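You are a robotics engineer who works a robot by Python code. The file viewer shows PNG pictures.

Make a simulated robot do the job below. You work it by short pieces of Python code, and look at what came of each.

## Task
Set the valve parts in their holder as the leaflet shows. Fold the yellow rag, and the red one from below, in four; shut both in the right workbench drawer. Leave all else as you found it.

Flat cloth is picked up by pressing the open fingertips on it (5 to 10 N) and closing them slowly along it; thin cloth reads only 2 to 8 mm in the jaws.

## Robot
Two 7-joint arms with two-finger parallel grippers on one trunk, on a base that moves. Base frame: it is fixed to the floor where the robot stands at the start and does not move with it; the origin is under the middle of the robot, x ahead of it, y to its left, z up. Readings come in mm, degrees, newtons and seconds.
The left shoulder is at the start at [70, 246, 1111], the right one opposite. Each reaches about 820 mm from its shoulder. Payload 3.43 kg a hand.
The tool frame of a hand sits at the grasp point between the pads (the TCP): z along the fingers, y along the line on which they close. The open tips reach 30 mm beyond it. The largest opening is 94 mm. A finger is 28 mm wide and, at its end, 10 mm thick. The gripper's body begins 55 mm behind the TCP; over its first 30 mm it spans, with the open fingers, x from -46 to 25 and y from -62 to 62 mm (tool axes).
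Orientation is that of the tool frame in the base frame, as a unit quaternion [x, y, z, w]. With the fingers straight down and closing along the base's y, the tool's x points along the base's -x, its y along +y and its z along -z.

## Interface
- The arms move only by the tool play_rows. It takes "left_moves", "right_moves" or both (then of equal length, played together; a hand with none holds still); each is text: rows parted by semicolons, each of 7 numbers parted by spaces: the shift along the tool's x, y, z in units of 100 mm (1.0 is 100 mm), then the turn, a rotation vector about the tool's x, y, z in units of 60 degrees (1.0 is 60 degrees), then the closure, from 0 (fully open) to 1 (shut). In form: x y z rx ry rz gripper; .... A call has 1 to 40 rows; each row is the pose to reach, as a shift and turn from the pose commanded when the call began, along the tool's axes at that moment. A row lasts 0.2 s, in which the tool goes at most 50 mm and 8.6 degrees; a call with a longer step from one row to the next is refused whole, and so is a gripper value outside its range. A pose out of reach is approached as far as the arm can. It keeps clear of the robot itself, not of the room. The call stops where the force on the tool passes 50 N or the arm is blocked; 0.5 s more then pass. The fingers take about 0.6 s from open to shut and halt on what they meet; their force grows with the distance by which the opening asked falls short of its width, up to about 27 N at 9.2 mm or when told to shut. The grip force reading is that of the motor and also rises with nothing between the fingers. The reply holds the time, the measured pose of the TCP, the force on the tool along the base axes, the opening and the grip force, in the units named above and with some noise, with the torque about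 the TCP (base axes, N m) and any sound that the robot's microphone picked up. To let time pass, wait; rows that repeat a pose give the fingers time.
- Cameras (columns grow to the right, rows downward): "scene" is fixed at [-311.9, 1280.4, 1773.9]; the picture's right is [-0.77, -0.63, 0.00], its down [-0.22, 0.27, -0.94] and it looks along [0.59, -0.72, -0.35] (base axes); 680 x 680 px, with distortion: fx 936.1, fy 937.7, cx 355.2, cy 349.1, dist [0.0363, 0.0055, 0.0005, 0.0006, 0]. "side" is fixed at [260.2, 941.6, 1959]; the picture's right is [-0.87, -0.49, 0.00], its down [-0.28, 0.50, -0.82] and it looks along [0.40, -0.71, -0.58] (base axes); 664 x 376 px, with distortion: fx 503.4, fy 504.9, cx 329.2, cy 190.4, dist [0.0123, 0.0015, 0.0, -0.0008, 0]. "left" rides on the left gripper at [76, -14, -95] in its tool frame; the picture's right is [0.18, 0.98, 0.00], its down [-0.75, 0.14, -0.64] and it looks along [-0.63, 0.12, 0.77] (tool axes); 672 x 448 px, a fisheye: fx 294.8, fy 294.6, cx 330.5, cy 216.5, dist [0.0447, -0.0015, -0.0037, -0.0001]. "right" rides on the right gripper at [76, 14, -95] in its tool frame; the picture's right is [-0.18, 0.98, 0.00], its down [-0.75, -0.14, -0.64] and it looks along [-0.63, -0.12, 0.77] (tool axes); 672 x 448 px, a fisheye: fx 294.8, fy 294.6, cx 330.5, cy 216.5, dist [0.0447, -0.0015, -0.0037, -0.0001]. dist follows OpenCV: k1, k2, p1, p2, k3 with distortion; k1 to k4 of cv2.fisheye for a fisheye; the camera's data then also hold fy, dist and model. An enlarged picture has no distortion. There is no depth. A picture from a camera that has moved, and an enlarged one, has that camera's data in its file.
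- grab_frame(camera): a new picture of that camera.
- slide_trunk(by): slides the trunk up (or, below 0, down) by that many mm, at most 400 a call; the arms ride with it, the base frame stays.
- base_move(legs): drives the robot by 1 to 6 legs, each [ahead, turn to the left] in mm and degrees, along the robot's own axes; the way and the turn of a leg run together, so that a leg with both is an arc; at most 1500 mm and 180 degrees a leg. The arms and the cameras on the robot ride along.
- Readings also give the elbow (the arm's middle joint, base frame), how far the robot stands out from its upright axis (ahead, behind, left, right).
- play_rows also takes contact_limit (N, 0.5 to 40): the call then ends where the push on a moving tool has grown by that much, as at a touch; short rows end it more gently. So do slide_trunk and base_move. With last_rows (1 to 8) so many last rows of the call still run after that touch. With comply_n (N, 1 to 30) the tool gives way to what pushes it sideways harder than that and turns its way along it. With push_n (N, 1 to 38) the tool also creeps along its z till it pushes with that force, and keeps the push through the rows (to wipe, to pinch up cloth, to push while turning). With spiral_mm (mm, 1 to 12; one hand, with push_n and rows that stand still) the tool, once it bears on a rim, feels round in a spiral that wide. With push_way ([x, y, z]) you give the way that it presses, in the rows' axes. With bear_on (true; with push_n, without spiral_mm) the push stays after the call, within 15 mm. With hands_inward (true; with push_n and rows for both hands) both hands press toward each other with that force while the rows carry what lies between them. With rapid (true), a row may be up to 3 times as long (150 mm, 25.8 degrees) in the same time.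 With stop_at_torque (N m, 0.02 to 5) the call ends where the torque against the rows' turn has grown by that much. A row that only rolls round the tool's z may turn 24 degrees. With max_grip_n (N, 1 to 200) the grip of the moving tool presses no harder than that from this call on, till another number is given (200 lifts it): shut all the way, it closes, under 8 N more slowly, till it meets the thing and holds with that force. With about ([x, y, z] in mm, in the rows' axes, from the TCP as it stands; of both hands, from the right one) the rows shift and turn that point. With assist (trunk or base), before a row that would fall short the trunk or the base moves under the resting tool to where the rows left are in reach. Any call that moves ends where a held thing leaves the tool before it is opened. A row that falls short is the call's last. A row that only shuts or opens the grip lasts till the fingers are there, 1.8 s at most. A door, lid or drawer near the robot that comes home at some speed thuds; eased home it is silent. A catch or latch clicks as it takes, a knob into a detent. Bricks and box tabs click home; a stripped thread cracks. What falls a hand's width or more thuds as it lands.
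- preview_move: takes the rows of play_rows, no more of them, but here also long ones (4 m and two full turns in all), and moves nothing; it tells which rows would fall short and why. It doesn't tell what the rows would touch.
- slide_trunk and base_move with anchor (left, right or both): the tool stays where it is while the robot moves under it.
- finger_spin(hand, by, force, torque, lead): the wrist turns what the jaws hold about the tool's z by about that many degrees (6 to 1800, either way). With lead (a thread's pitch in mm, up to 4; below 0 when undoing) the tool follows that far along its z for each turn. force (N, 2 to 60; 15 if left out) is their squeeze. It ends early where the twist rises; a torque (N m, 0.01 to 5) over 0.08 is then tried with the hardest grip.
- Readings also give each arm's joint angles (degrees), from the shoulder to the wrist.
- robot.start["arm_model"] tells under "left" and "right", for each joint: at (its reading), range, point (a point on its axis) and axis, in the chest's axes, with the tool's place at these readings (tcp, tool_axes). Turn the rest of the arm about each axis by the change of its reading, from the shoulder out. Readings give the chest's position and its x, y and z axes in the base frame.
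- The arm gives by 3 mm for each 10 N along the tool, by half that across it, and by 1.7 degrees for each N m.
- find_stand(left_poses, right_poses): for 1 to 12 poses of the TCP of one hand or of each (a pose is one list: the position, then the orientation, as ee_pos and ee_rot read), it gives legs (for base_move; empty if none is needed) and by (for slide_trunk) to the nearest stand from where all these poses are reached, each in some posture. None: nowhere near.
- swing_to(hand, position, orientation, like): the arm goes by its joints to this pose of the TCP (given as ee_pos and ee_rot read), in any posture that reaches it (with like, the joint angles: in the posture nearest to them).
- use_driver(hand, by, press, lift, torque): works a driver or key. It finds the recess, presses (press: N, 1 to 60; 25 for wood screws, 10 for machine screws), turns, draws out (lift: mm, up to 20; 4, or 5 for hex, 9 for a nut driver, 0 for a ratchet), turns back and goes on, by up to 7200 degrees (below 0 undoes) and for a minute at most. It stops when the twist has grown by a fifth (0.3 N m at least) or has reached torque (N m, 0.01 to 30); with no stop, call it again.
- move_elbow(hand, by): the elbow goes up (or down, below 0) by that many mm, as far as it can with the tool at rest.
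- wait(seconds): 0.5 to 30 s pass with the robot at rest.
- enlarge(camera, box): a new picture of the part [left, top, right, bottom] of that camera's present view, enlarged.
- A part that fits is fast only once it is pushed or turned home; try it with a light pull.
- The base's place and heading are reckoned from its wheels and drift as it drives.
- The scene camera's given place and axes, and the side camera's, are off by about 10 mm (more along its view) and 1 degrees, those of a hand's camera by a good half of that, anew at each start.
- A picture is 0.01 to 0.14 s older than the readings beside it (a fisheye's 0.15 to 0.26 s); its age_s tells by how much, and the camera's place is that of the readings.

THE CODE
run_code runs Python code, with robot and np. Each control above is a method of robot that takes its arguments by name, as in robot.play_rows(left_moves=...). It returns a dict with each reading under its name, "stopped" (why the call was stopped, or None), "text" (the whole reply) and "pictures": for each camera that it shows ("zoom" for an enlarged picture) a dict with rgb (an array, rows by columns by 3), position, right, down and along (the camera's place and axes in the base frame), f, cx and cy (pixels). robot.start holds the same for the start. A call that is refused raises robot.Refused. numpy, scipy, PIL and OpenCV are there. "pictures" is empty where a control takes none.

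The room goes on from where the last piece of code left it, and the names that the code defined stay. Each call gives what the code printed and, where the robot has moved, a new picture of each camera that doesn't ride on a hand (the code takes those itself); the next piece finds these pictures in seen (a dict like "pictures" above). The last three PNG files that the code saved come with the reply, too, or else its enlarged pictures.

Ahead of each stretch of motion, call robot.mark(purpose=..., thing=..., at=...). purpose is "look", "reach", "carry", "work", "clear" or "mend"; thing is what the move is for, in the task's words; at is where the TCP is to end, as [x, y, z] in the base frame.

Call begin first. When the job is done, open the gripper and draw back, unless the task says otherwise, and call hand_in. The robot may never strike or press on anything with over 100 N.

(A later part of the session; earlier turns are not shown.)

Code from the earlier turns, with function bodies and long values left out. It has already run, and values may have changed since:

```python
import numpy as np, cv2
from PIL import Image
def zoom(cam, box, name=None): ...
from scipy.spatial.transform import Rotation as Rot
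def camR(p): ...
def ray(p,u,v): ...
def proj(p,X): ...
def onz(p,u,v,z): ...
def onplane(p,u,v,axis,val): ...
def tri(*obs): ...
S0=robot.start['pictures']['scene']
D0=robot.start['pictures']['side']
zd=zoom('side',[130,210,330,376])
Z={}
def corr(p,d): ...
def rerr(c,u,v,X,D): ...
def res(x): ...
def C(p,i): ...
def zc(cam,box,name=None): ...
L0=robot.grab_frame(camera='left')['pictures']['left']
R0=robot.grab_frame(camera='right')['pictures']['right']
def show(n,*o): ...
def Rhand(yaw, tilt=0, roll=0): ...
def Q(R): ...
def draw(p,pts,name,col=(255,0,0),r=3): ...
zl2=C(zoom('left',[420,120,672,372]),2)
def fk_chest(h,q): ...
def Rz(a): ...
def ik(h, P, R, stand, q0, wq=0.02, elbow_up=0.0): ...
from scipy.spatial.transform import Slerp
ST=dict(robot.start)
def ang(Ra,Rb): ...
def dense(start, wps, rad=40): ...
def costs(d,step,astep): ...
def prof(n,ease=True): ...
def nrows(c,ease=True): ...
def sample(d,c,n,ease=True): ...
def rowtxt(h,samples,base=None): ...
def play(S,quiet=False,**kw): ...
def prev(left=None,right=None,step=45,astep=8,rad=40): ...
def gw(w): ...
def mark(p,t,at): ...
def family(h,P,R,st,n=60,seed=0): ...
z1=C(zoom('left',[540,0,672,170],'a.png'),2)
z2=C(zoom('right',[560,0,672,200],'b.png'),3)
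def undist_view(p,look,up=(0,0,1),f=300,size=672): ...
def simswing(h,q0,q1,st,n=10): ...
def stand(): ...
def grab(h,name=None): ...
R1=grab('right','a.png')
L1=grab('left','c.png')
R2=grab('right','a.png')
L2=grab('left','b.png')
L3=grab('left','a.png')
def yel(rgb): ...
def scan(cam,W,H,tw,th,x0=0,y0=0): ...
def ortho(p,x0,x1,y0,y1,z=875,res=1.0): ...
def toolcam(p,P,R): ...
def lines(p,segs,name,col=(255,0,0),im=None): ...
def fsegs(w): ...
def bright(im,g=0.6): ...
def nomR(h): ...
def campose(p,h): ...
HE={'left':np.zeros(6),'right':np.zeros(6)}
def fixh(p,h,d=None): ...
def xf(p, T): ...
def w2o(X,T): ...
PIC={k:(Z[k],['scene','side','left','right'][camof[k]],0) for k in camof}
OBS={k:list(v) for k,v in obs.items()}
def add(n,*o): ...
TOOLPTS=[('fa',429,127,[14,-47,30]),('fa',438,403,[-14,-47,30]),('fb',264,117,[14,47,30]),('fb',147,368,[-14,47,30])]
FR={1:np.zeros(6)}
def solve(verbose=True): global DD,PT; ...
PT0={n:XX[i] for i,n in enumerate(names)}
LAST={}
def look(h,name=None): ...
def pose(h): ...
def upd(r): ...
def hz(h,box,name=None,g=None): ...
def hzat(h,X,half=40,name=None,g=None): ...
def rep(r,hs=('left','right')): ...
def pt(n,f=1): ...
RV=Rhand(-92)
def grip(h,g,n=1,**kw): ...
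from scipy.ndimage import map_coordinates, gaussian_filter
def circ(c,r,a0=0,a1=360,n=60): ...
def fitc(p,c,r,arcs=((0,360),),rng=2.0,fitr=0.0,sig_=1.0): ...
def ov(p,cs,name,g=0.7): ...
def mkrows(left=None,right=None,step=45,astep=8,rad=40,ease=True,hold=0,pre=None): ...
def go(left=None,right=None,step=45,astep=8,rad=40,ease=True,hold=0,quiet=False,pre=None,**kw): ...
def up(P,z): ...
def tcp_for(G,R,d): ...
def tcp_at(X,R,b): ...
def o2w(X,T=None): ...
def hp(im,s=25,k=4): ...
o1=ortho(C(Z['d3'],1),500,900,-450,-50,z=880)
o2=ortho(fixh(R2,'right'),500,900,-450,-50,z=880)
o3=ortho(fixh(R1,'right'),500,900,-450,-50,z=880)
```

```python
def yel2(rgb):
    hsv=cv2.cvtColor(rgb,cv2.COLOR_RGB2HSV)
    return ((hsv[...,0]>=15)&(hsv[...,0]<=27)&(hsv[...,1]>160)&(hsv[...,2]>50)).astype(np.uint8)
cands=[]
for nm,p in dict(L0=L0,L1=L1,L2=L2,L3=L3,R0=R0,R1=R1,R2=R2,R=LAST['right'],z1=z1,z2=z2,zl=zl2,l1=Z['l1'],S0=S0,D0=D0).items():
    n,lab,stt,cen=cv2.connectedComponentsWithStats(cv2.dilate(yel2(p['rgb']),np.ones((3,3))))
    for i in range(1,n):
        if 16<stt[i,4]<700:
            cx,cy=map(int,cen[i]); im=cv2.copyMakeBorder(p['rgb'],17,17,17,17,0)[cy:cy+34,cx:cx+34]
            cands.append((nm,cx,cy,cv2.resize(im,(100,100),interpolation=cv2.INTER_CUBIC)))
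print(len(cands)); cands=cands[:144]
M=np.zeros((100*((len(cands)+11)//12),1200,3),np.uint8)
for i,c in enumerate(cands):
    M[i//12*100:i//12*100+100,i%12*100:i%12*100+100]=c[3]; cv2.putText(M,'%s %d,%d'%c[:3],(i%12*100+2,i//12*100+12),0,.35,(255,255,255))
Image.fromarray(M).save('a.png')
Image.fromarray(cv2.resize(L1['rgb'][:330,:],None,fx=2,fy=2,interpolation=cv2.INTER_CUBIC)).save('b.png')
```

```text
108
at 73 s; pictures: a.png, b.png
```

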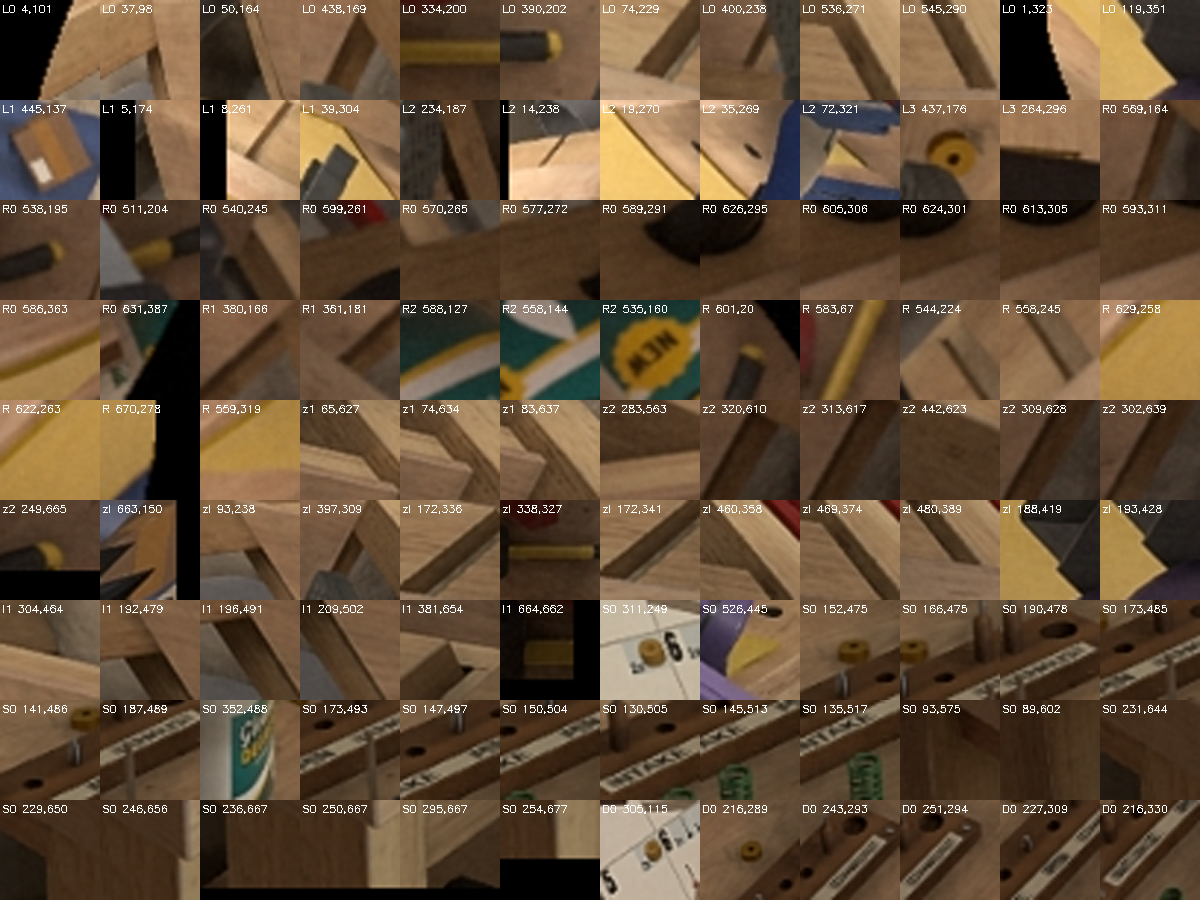

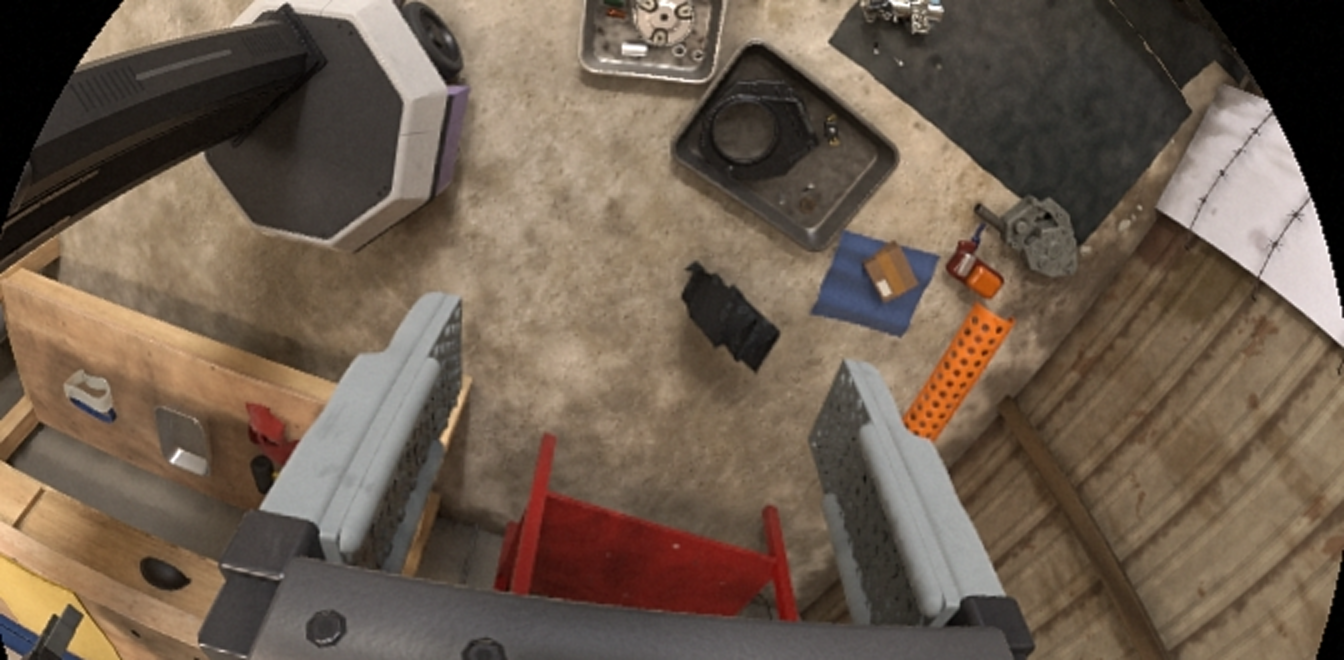

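```python
def rezoom(p,cam,box):
    zz=zoom(cam,box); q=dict(p)
    for k in ('dist','model','fy'): q.pop(k,None)
    q.update(f=zz['f'],cx=zz['cx'],cy=zz['cy']); return q
cl=fixh(rezoom(L0,'left',[290,220,410,320]),'left'); s3=C(Z['s3'],0); sr=zc('scene',[520,420,610,510])
Xc=show('cup left flange corner',(cl,566,310),(s3,571,383))
e_y=np.array([np.sin(np.radians(2.1)),np.cos(np.radians(2.1)),0]); e_x=np.array([e_y[1],-e_y[0],0])
def onpl(p,u,v,X0,n):
    o,d=ray(p,u,v); return o+d*((np.array(X0)-o)@n)/(d@n)
for nme,uv in [('right flange corner',(100,242)),('flange top',(335,430)),('rim L',(547,310)),('rim R',(133,243))]: print(nme,onpl(cl,*uv,Xc,e_x))
print('rim front',onz(cl,335,193,Xc[2]))
print('drawer bottom edge',onpl(cl,0,92,Xc+2*e_x,e_x),onpl(cl,670,197,Xc+2*e_x,e_x))
print('bench edge',PT['bFLt'],PT['bFLb'],PT['bFRt'])
print('right cup flange L',onpl(sr,270,342,Xc,e_x),'R',onpl(sr,424,183,Xc,e_x))
Lf=fixh(L0,'left'); print('mullion',onpl(Lf,103,195,Xc,e_x),onpl(Lf,112,198,Xc,e_x),'left end',onpl(Lf,530,262,Xc,e_x))
s2=C(Z['s2'],0); print('right drawer end',onpl(s2,563,443,Xc,e_x), onpl(s2,570,372,Xc,e_x))
print(FR[1])
za=zc('scene',[300,270,450,450],'a.png'); zb=zc('side',[295,115,400,260],'b.png')
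```

```text
cup left flange corner [585.06  63.3  750.86] [0.3 0.3]
right flange corner [581.28 -39.84 751.35]
flange top [583.04   8.21 790.47]
rim L [584.9   58.87 751.32]
rim R [581.53 -32.9  750.23]
rim front [558.59   4.81 750.86]
drawer bottom edge [582.37 -64.64 708.91] [588.39  99.59 706.67]
bench edge [543.38 439.82 878.35] [544.05 439.47 832.74] [  497.91 -1064.69   878.26]
right cup flange L [ 561.7  -573.63  755.23] R [ 558.22 -668.63  775.74]
mullion [ 571.28 -312.39  714.2 ] [ 571.87 -296.29  716.44] left end [594.74 327.44 704.16]
right drawer end [ 548.65 -929.56  713.11] [ 548.73 -927.32  780.01]
[ 5.78  4.67 -0.07  0.07 -0.   -0.18]
at 73 s; pictures: a.png, b.png
```

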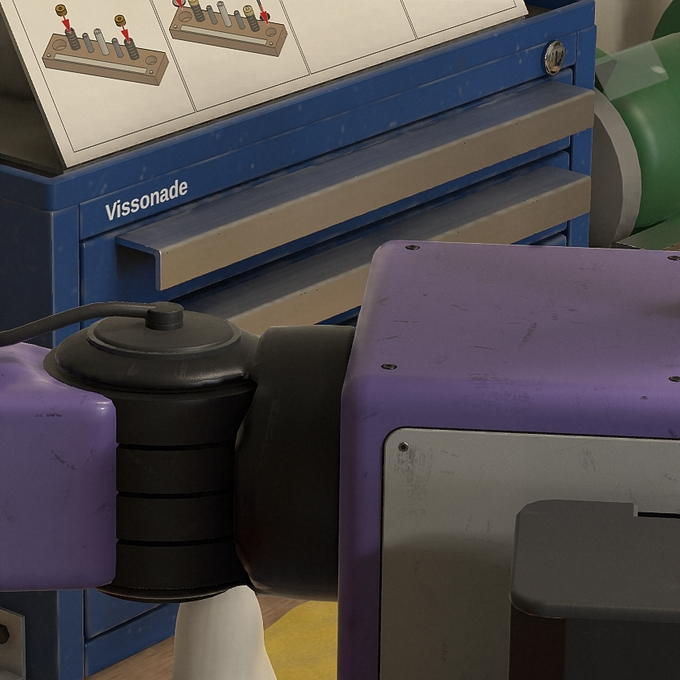

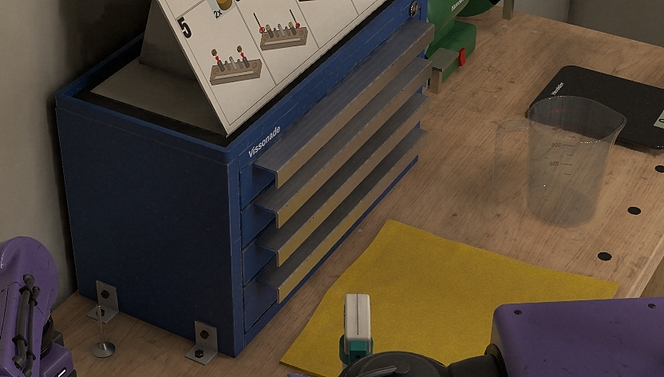

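```python
np.set_printoptions(precision=1)
def Raxes(z,y):
    z=np.array(z,float); z/=np.linalg.norm(z); y=np.array(y,float); y-=z*(y@z); y/=np.linalg.norm(y); return np.array([np.cross(y,z),y,z]).T
N2=(80,195,-2,1221)
for ys in (1,-1):
    Rd=Raxes(e_x,[0,0,ys]); print('tool x',Rd[:,0])
    for P in ([550,8,768],[300,17,768]):
        F=family('right',P,Rd,N2,40); print(P)
        for q,e,m in sorted(F,key=lambda f:-f[2])[:6]: print('  ',np.round(q),np.round(e),round(m))
print('follow from present')
for ys in (1,-1):
    q=np.array(ST['right_joint angles']); Rd=Raxes(e_x,[0,0,ys]); R0_=Rhand(-2); sl=Slerp([0,1],Rot.from_matrix([R0_,Rd]))
    for s_ in np.linspace(0,1,8):
        q,e,pts=ik('right',np.array([352,-205,962])*(1-s_)+s_*np.array([450,12,768]),sl(s_).as_matrix(),N2,q,wq=0.05)
    print(ys,q,e,pts[3])
```

```text
tool x [ 0.  1. -0.]
[550, 8, 768]
   [ 48.  31.  58.  83. -84. 106.  15.] [ 320. -186. 1034.] 54
   [ 23.  36.  94.  83. -97.  84.  15.] [ 236. -204.  990.] 53
   [ 50.  29.  54.  83. -82. 109.  15.] [ 329. -181. 1039.] 52
   [ 52.  28.  50.  83. -81. 111.  16.] [ 337. -175. 1044.] 51
   [  10.   34.  112.   83.  116.  -73. -122.] [ 191. -193.  971.] 35
   [   9.   33.  113.   83.  115.  -72. -122.] [ 189. -192.  970.] 34
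[300, 17, 768]
   [  11.   41.   71.   97. -129.  129.  -10.] [ 172. -223.  987.] 35
   [ -22.   40.  112.   97.  104.  -97. -112.] [  57. -217.  996.] 35
   [   6.   42.   77.   97. -129.  124.   -7.] [ 154. -226.  987.] 35
   [ -19.   41.  108.   97. -134.  100.    7.] [  69. -221.  994.] 30
   [   5.   42.   79.   97.  135. -122. -102.] [ 149. -227.  988.] 29
   [  12.   41.   70.   97.  145. -130.  -96.] [ 174. -223.  987.] 19
tool x [-0. -1. -0.]
[550, 8, 768]
   [ 20.  36.  98.  83. 128. -82.  63.] [ 226. -202.  986.] 36
   [ 21.  36.  96.  83. 130. -83.  63.] [ 231. -203.  988.] 34
   [ 23.  36.  94.  83. 131. -84.  64.] [ 236. -204.  990.] 33
   [ 26.  36.  90.  83. 135. -87.  66.] [ 245. -204.  995.] 29
   [  3.  31. 122.  83. 106. -66.  55.] [ 167. -181.  961.] 25
   [  68.    5.   17.   83. -145. -128.  119.] [ 399.  -78. 1088.] 19
[300, 17, 768]
   [ -13.   42.  101.   97.  114. -105.   70.] [  87. -225.  992.] 46
   [  -8.   43.   94.   97.  120. -110.   72.] [ 107. -227.  990.] 44
   [  -5.   43.   91.   97.  123. -112.   73.] [ 114. -228.  990.] 41
   [  -5.   43.   91.   97.  123. -113.   73.] [ 116. -228.  990.] 41
   [  -4.   43.   89.   97.  124. -114.   74.] [ 120. -228.  989.] 40
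   [-26.  39. 117.  97.  99. -94.  67.] [  43. -212.  997.] 30
follow from present
1 [ 57.1  18.3  29.7  92.9 -92.2 147.4  -1.3] 0.06644830559170604 [ 359.1 -138.3 1047.7]
-1 [  65.2  -23.    -7.1   92.9  -37.3  152.3 -145.3] 0.11578550395873086 [ 375.7   48.1 1081.9]
at 73 s; pictures: none, as the robot has not moved
```

```python
P,R=pose('left')
Pc=np.array([880,260,1085.])
mark('clear','valve part: yellow retainer',Pc)
r=go(left=[(up(P,1030),RV,None,30),(Pc,None,gw(60))],pre=(gw(30),1),rad=50)
g=hzat('left',[985,250,925],70,'a.png',0.8)
mark('reach','left workbench drawer (to look for the second retainer)',[550,8,768])
r=upd(robot.base_move(legs=[[0,55],[-217,0]])); rep(r); print(stand())
look('right','b.png'); look('left','c.png')
```

```text
t 75.0 stopped: None
  left [879.91, 259.34, 1084.55] z [0.005, 0.0, -1.0] w 60.0 gf 0.1 F [0.2, -0.2, -0.6] M [0.04, 0.02, -0.03] elb [679.0, 525.0, 1230.0] q [  88.  125.  101.  125.  -43. -120.    7.]
  | left joints allow a turn about the tool's z of: [210.0, -200.0]
  chest [297.0, 194.8, 1220.8]
t 79.2 stopped: None
  left [364.83, 720.59, 1083.8] z [-0.0, 0.002, -1.0] w 60.0 gf 0.2 F [0.2, 0.3, -0.2] M [-0.05, 0.02, 0.0] elb [30.0, 707.0, 1230.0] q [  88.  125.  101.  125.  -43. -120.    6.]
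  right [354.86, -203.53, 960.9] z [-0.001, 0.0, -1.0] w 94.0 gf 0.0 F [0.2, -0.5, 0.0] M [0.05, -0.01, -0.01] elb [357.0, 10.0, 1411.0] q [ 137.  -16.  -40.  140. -115.   44.   72.]
  chest [86.1, 205.0, 1220.8]
(86.1, 205.0, -2.2638165187296733, 1220.8)
at 79 s; pictures: scene, side, a.png, b.png, c.png
```

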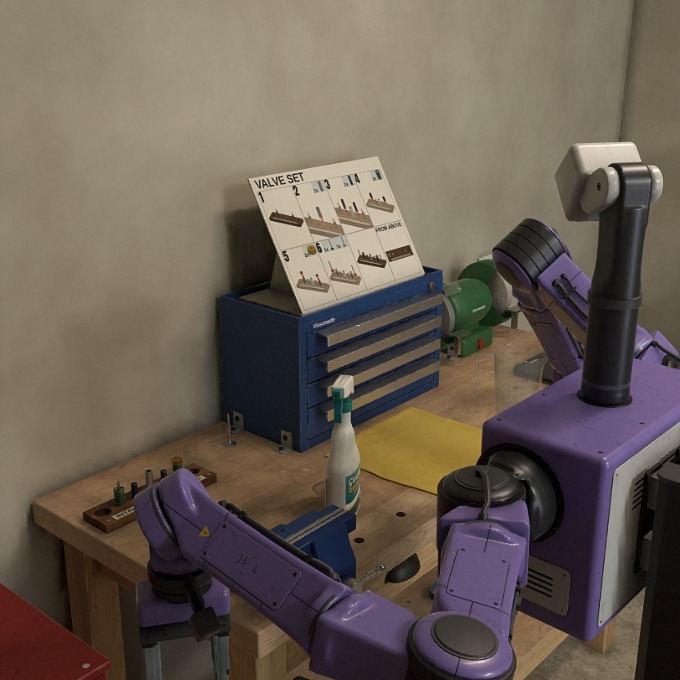

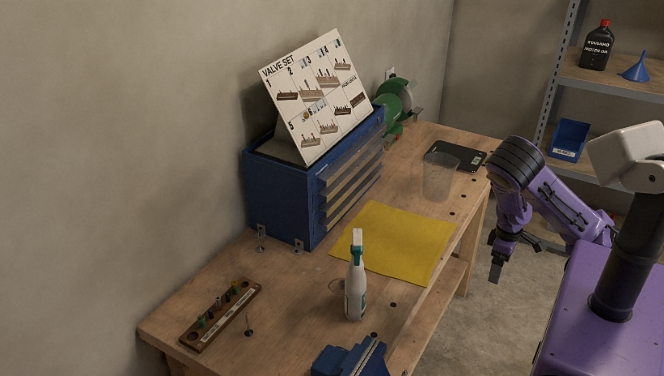

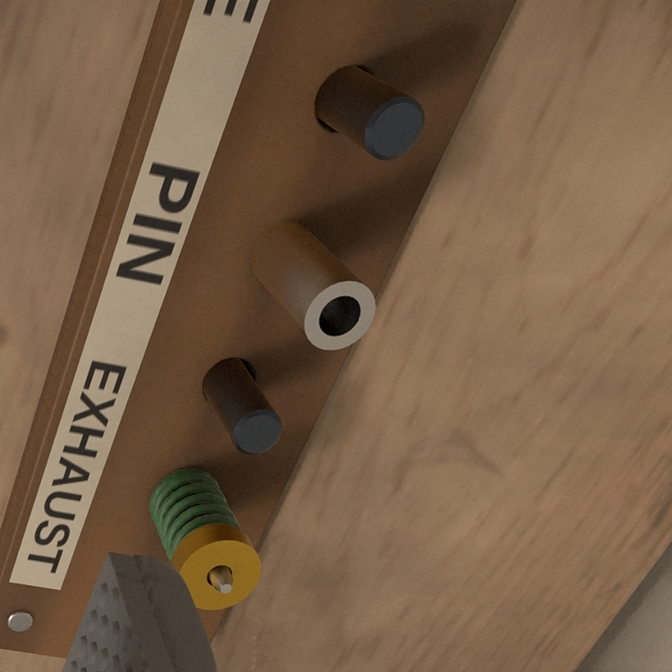

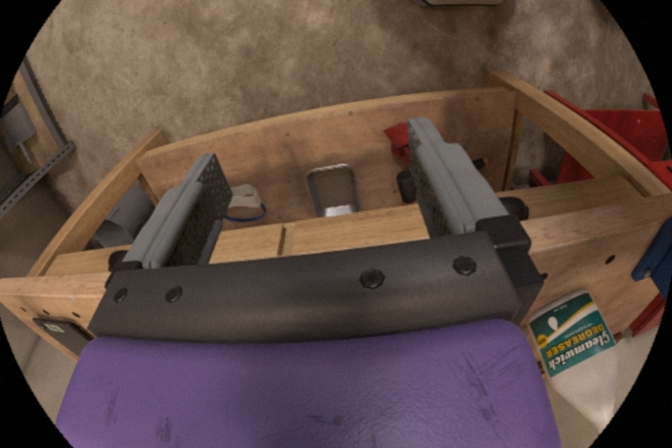

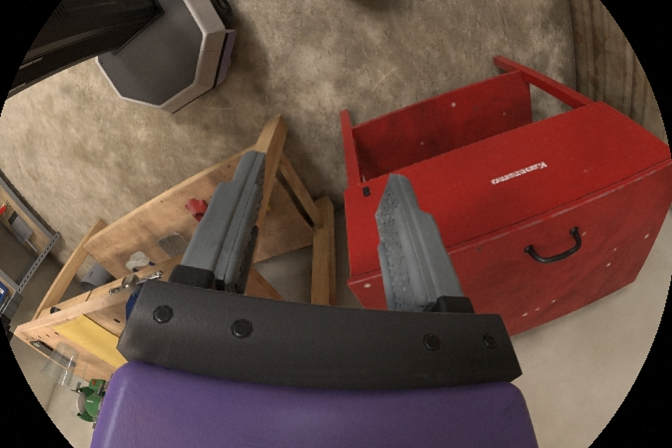

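```python
ra=hz('right',[160,135,260,235]); rb=hz('right',[375,105,475,205])
for q,n in ((ra,'a.png'),(rb,'b.png')):
    t=toolcam(q,q['P'],q['R']); lines(t,fsegs(94),n,im=bright(q['rgb']))
rc=hz('right',[470,150,672,330],'c.png',0.7)
```

```text
at 79 s; pictures: a.png, b.png, c.png
```

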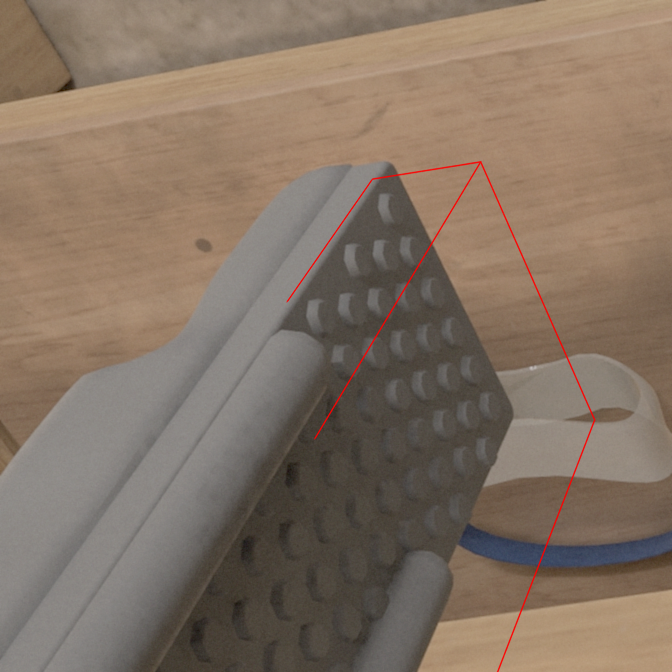

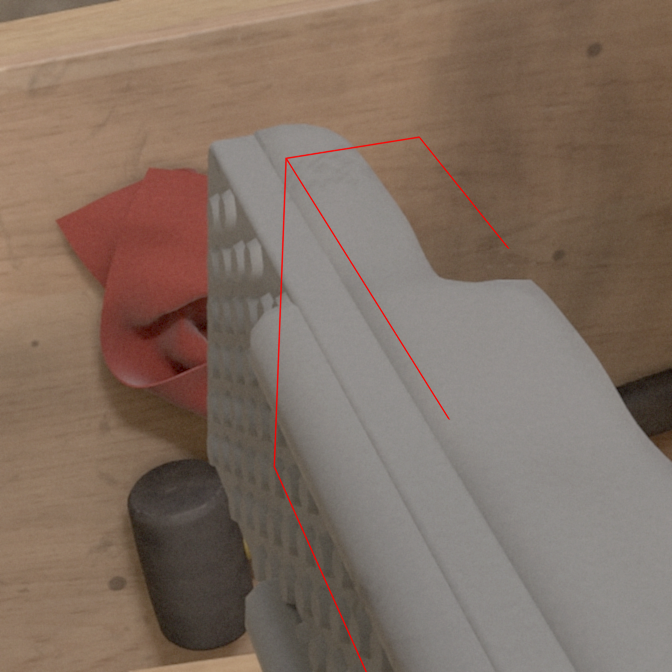

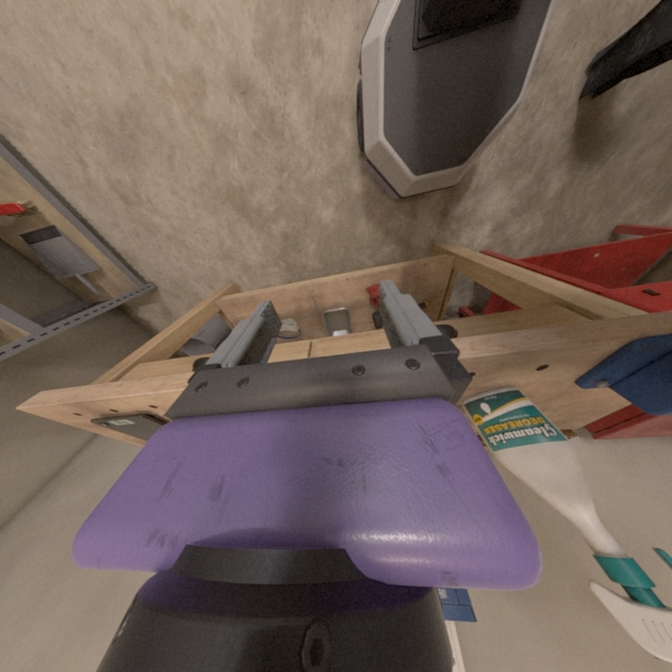

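```python
rd=hz('right',[0,230,130,360],'a.png',0.7); re_=hz('right',[230,90,370,260],'b.png',0.7); sd=zc('side',[460,200,560,300],'c.png')
P,R=pose('right'); draw(sd,[P+R@np.array([sx*14,sy*57,30]) for sx in(-1,1) for sy in (-1,1)],'c.png')
```

```text
at 79 s; pictures: a.png, b.png, c.png
```

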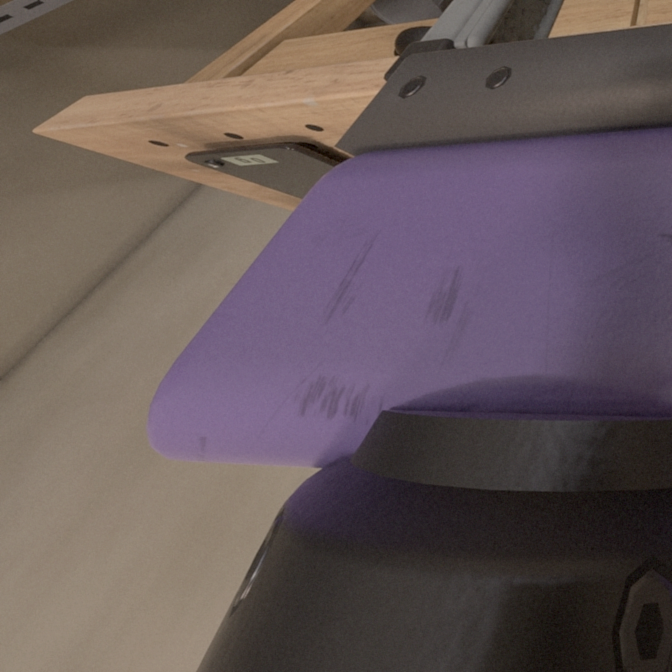

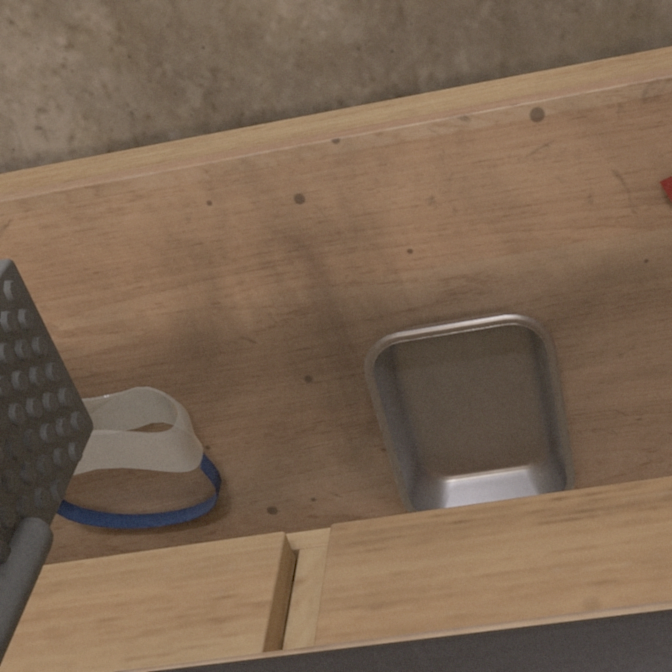

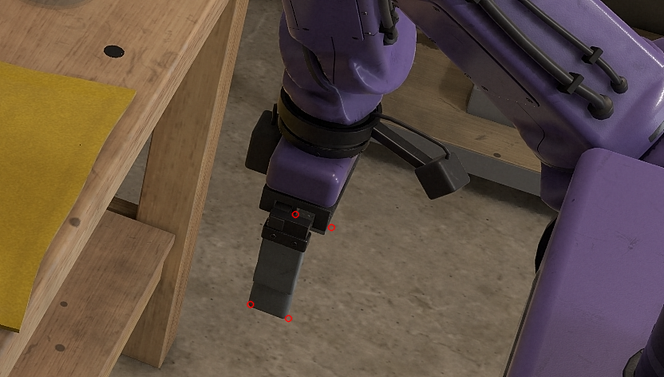

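```python
PIC.update({k:(v['raw'],'right',2) for k,v in dict(ra=ra,rb=rb,rc=rc,rd=rd).items()}); FR[2]=FR[1].copy()
TOOLPTS+=[('ra',391,157,[14,-47,30]),('ra',515,412,[-14,-47,30]),('rb',208,141,[14,47,30]),('rb',208,462,[-14,47,30])]
add('bFRt',('rd',33,131)); add('dog3',('rd',314,128)); add('dog4',('rd',233,135)); add('dog5',('rd',159,143)); add('dog0',('rc',542,368))
HEL=HE['left'].copy(); FR1=FR[1].copy(); PT1={n:pt(n) for n in PT}
solve(False)
cl=fixh(rezoom(L0,'left',[290,220,410,320]),'left'); s3=C(Z['s3'],0)
Xc=show('cup left flange corner',(cl,566,310),(s3,571,383)); cupL=Xc-51.5*e_y; cupL2=w2o(cupL,FR[2]); print(cupL,cupL2)
HE['left']=HEL
RD=Raxes(e_x,[0,0,1])
pre=cupL2-e_x*110+[0,0,17]
r=prev(right=[([380,-80,850],Rot.from_matrix([Rhand(-2),RD]).mean().as_matrix(),gw(60)),(pre,RD),(pre+e_x*78,None),(pre-e_x*180,None)])
r=prev(right=[(pre,RD,gw(60)),(pre+e_x*78,None),(pre-e_x*180,None)])
```

```text
cost 129.20657188636932 fixed [[5.45, -2.92, -10.55, -0.7, -0.11, -0.78], [3.67, 6.98, -2.4, 0.15, -0.41, -0.18]] 
HE [[4.54, -0.6, 2.69, -0.61, 0.06, -0.82], [-6.31, 10.41, 0.83, 1.53, -1.51, -0.41]] 
T [[5.68, 3.56, -0.16, 0.08, -0.01, -0.29], [124.5, 89.0, -48.33, -0.09, -0.08, -4.03]] finger [-0.17, -0.41, 0.18] [0.22, 0.27, 0.09, 0.17, 0.23, 0.19, 0.5, 0.32]
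cup left flange corner [584.7  63.2 751.3] [0.1 0.1]
[582.8  11.7 751.3] [ 482.3 -107.4  799.7]
23 rows: every row is in reach
24 rows: every row is in reach
at 79 s; pictures: scene, side, 339_zoom.png
```

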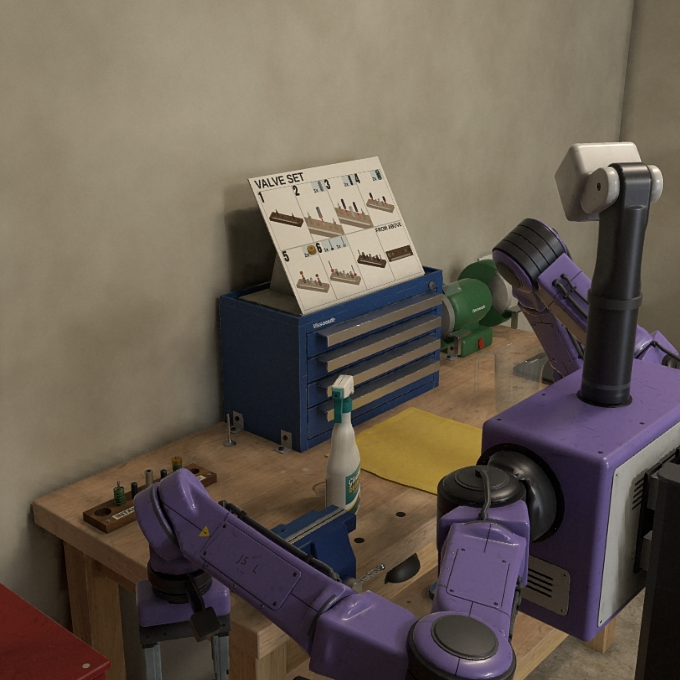

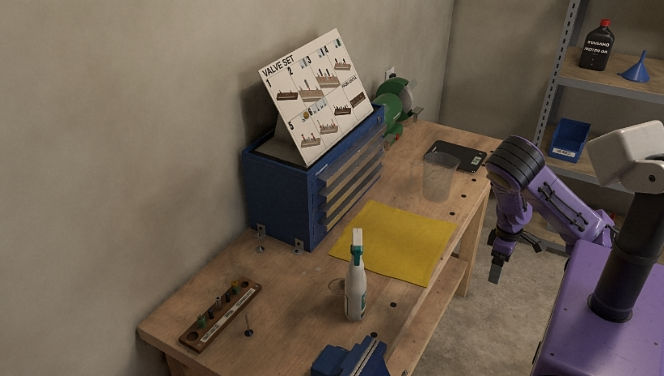

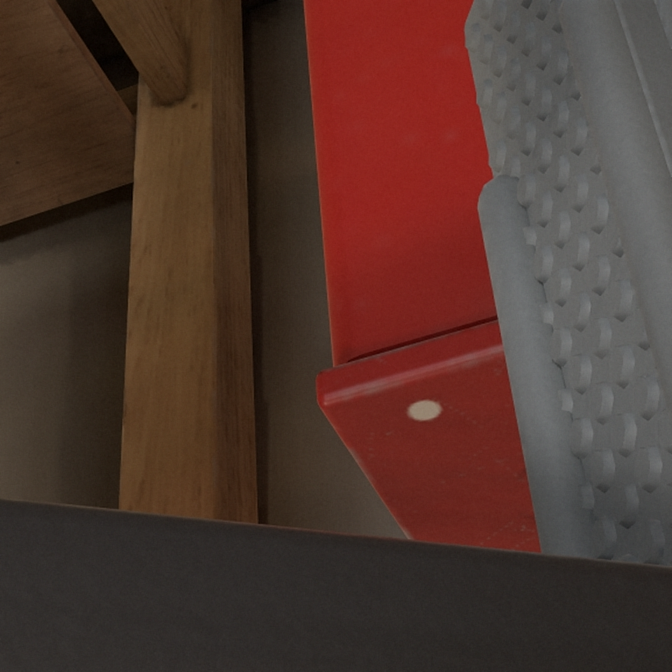

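```python
for n in ('dog3','dog4','dog5'): OBS[n]=[o for o in OBS[n] if o[0]!='rd']
q=fixh(rd['raw'],'right',np.array([-5,5,0,0.3,-0.2,-0.9]))
for uv in [(314,128),(233,135),(159,143),(33,131)]: print(onz(q,*uv,878.3))
zx=zoom('side',[370,80,530,220]); PIC['d4']=(zx,'side',0); print([onz(C(zx,1),*uv,878.3) for uv in [(338,359),(368,312),(396,269),(423,229),(446,193)]])
```

```text
[ 556.5 -693.8  878.3]
[ 550.9 -808.7  878.3]
[ 549.  -926.5  878.3]
[  492.9 -1036.3   878.3]
[array([ 569.5, -464.2,  878.3]), array([ 566.1, -583.5,  878.3]), array([ 562.1, -703.5,  878.3]), array([ 556.7, -826.1,  878.3]), array([ 553.2, -945.2,  878.3])]
at 79 s; pictures: 343_zoom.png
```

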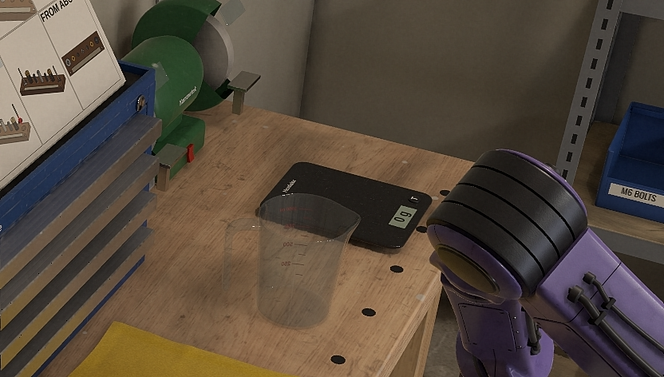

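```python
add('dog5',('rd',314,128),('d4',396,269)); add('dog6',('rd',233,135),('d4',423,229),('s2',517,297)); add('dog7',('rd',159,143),('d4',446,193)); add('dog3',('d4',338,359)); add('dog4',('d4',368,312))
PT0['dog6']=np.array([557,-826,878.]); PT0['dog7']=np.array([553,-945,878.])
PIC['re']=(re_['raw'],'right',2); PIC['lrag']=(rezoom(L0,'left',[250,100,410,240]),'left',0)
add('knot1',('re',537,115),('lrag',44,53)); PT0['knot1']=np.array([610,-200,240.])
FR[2]=FR1.copy(); HE['right']=np.array([-5,5,0,0.3,-0.2,-0.9])
solve(False); HE['left']=HEL
cl=fixh(rezoom(L0,'left',[290,220,410,320]),'left'); s3=C(Z['s3'],0)
Xc=show('cup left flange corner',(cl,566,310),(s3,571,383)); cupL=Xc-51.5*e_y; cupL2=w2o(cupL,FR[2]); print(cupL,cupL2, PT['knot1'])
```

```text
cost 36.8581029071324 fixed [[2.92, -4.68, -9.13, -0.68, -0.07, -0.63], [1.06, 6.57, -1.64, 0.17, -0.41, 0.0]] 
HE [[4.52, -0.63, 2.73, -0.59, 0.09, -0.85], [-8.23, 7.39, -1.2, 0.42, -0.5, -0.73]] 
T [[5.58, 5.16, -0.0, 0.07, -0.0, -0.17], [2.05, 2.86, 0.4, -0.05, -0.01, -0.22]] finger [-0.22, -0.25, 0.21] [0.22, 0.2, 0.08, 0.17, 0.09, 0.17, 0.25, 0.67]
cup left flange corner [585.3  63.4 750.7] [0.3 0.3]
[583.4  11.9 750.7] [582.2   8.  750.1] [ 600.8 -188.8  230. ]
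at 79 s; pictures: 344_zoom.png, 345_zoom.png
```

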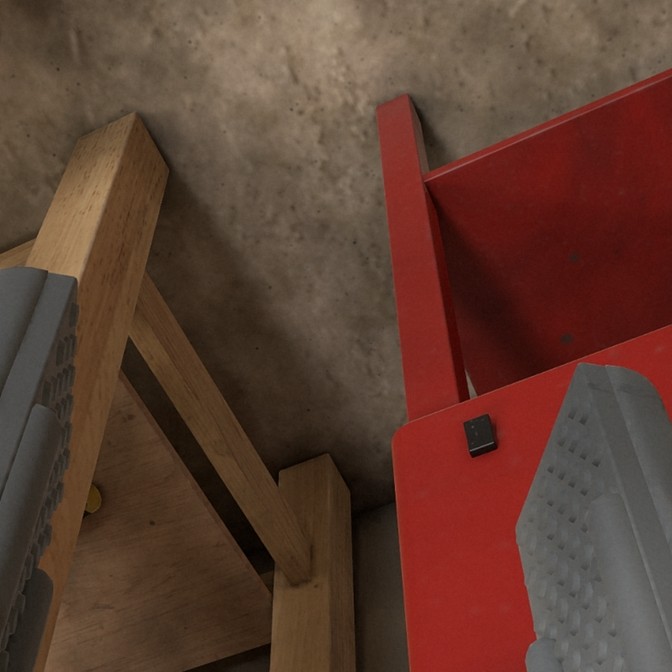

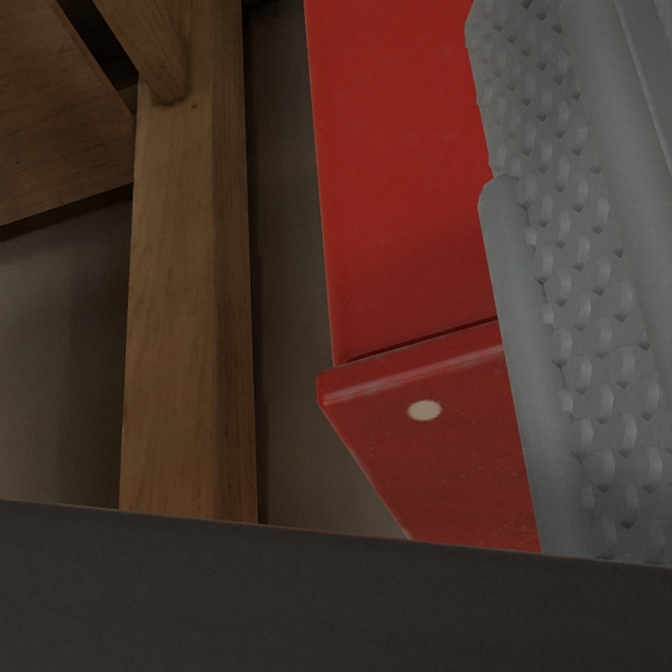

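```python
e_x2=Rz(0.2)@e_x; e_y2=Rz(0.2)@e_y; RD=Raxes(e_x2,[0,0,1])
pre=cupL2-e_x2*90+[0,0,17]
w=[(pre-e_x2*45,RD,gw(60)),(pre,None,None,25)]
r=prev(right=[x[:3] for x in w]+[(pre+e_x2*58,None),(pre-e_x2*200,None)])
assert 'every row' in r['text']
mark('reach','left workbench drawer pull',pre+e_x2*58)
r=go(right=w,rad=60)
look('right','a.png'); g=hzat('right',cupL2+[0,0,17],75,'b.png',0.6); s=zc('scene',[365,535,445,615],'c.png')
```

```text
24 rows: every row is in reach
t 83.5 stopped: None
  right [489.96, 10.25, 768.22] z [0.999, -0.032, 0.002] w 60.0 gf 0.0 F [3.0, -9.3, -0.7] M [-0.14, -0.02, 1.24] elb [341.0, -167.0, 1046.0] q [ 54.  27.  41.  90. -88. 127.   8.]
  | right joints allow a turn about the tool's z of: [160.0, -180.0]
  chest [83.2, 205.2, 1220.6]
at 84 s; pictures: scene, side, a.png, b.png, c.png
```

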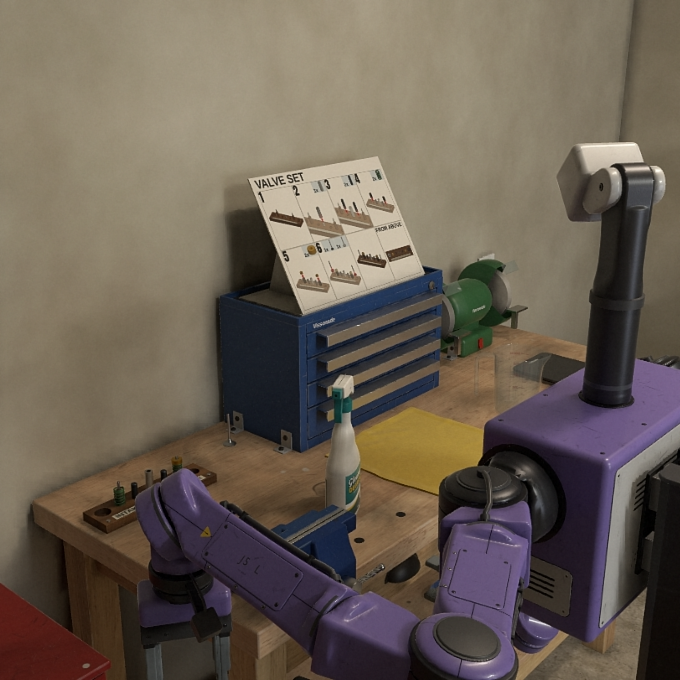

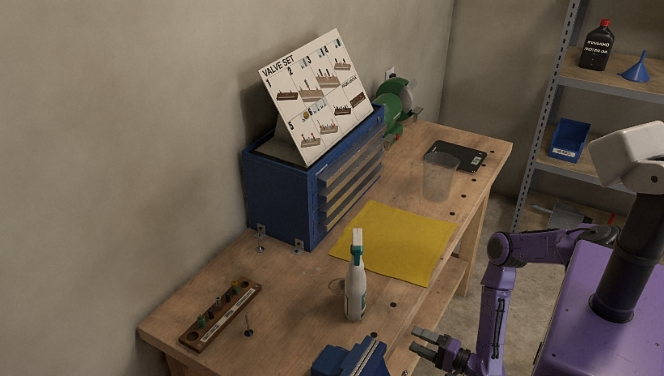

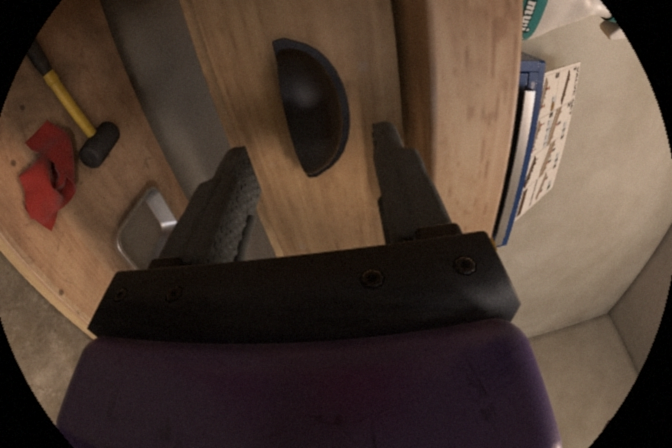

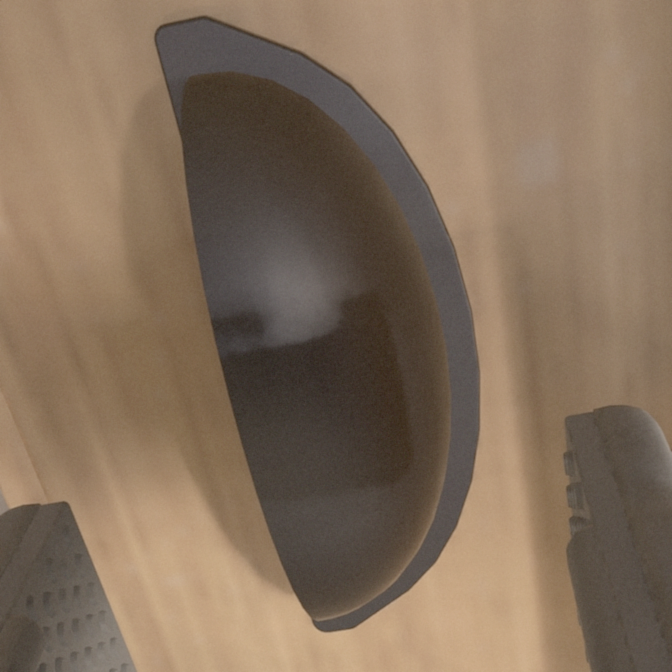

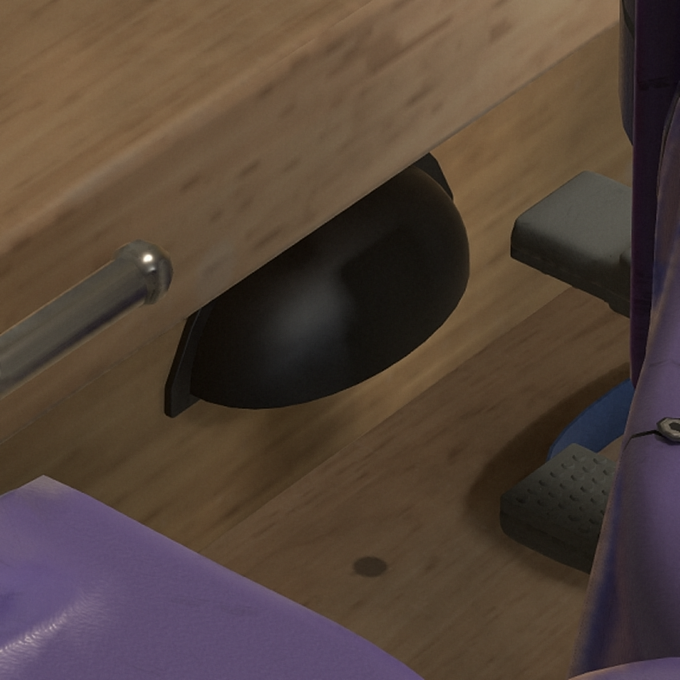

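```python
for dx in (-3,0,3):
    X0=cupL2+e_x2*dx; a=onpl(g,156,32,X0,e_x2); b=onpl(g,316,631,X0,e_x2); print(dx,a,b,np.linalg.norm(a-b),(a+b)/2)
pts=np.array([onpl(g,*uv,cupL2,e_x2) for uv in [(425,250),(442,320),(450,390),(446,450),(432,520)]]); print(pts)
pts=np.array([onpl(g,*uv,cupL2,e_x2) for uv in [(455,250),(474,320),(480,390),(476,450)]]); print(pts)
print('scene corner',tri((g,156,32),(xf(s,-FR[2]),168,414)))
```

```text
-3 [581.   60.4 751.5] [577.7 -39.4 751.4] 99.94493907579127 [579.3  10.5 751.4]
0 [584.   60.1 750.8] [580.6 -41.4 750.8] 101.5599914297519 [582.3   9.4 750.8]
3 [587.   59.8 750.2] [583.5 -43.3 750.2] 103.17504378371255 [585.3   8.2 750.2]
[[582.8  25.  783.7]
 [582.4  13.9 784.7]
 [582.    2.2 784.3]
 [581.7  -8.4 782. ]
 [581.3 -21.4 777.4]]
[[582.8  24.2 788.4]
 [582.4  13.  789.9]
 [582.    1.3 789.4]
 [581.7  -9.3 787.3]]
scene corner (array([583.9,  60.1, 750.8]), [0.02347733203145955, 0.023477332031528252])
at 84 s; pictures: none, as the robot has not moved
```

```python
cup=np.array([582.3,9.4,767.7]); Tg=cup-e_x2*31.5
r=go(right=[(Tg,RD,gw(52),20)]); r=grip('right',1.0)
P,R=pose('right'); mark('work','left workbench drawer',P-e_x2*260)
r=go(right=[(P-e_x2*25,None,None,5)],ease=False,contact_limit=25)
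g=hzat('right',P+e_x2*0,75,'b.png',0.6); s=zc('scene',[365,535,445,615],'c.png')
```

```text
t 85.1 stopped: None
  right [551.11, 10.53, 767.3] z [0.999, -0.033, -0.001] w 53.0 gf 0.1 F [3.0, -9.4, -1.4] M [-0.11, -0.11, 1.26] elb [357.0, -154.0, 1057.0] q [ 58.  24.  42.  83. -77. 115.  18.]
  | right joints allow a turn about the tool's z of: [150.0, -220.0]
  chest [83.1, 205.1, 1220.6]
t 85.7 stopped: None
  right [551.26, 10.86, 768.28] z [0.999, -0.035, -0.003] w 35.0 gf 26.9 F [3.2, -9.3, 3.4] M [-0.01, 0.09, 1.17] elb [357.0, -154.0, 1057.0] q [ 58.  24.  42.  83. -77. 115.  18.]
  | right joints allow a turn about the tool's z of: [150.0, -220.0]
  chest [83.0, 205.4, 1220.7]
t 87.4 stopped: None
  right [533.27, 11.54, 769.05] z [0.999, -0.035, 0.008] w 33.4 gf 27.5 F [13.8, 0.7, 2.9] M [0.13, -0.14, -0.02] elb [351.0, -159.0, 1053.0] q [ 56.  26.  42.  86. -81. 119.  14.]
  | right joints allow a turn about the tool's z of: [160.0, -220.0]
  chest [84.9, 205.4, 1221.2]
at 87 s; pictures: scene, side, b.png, c.png
```

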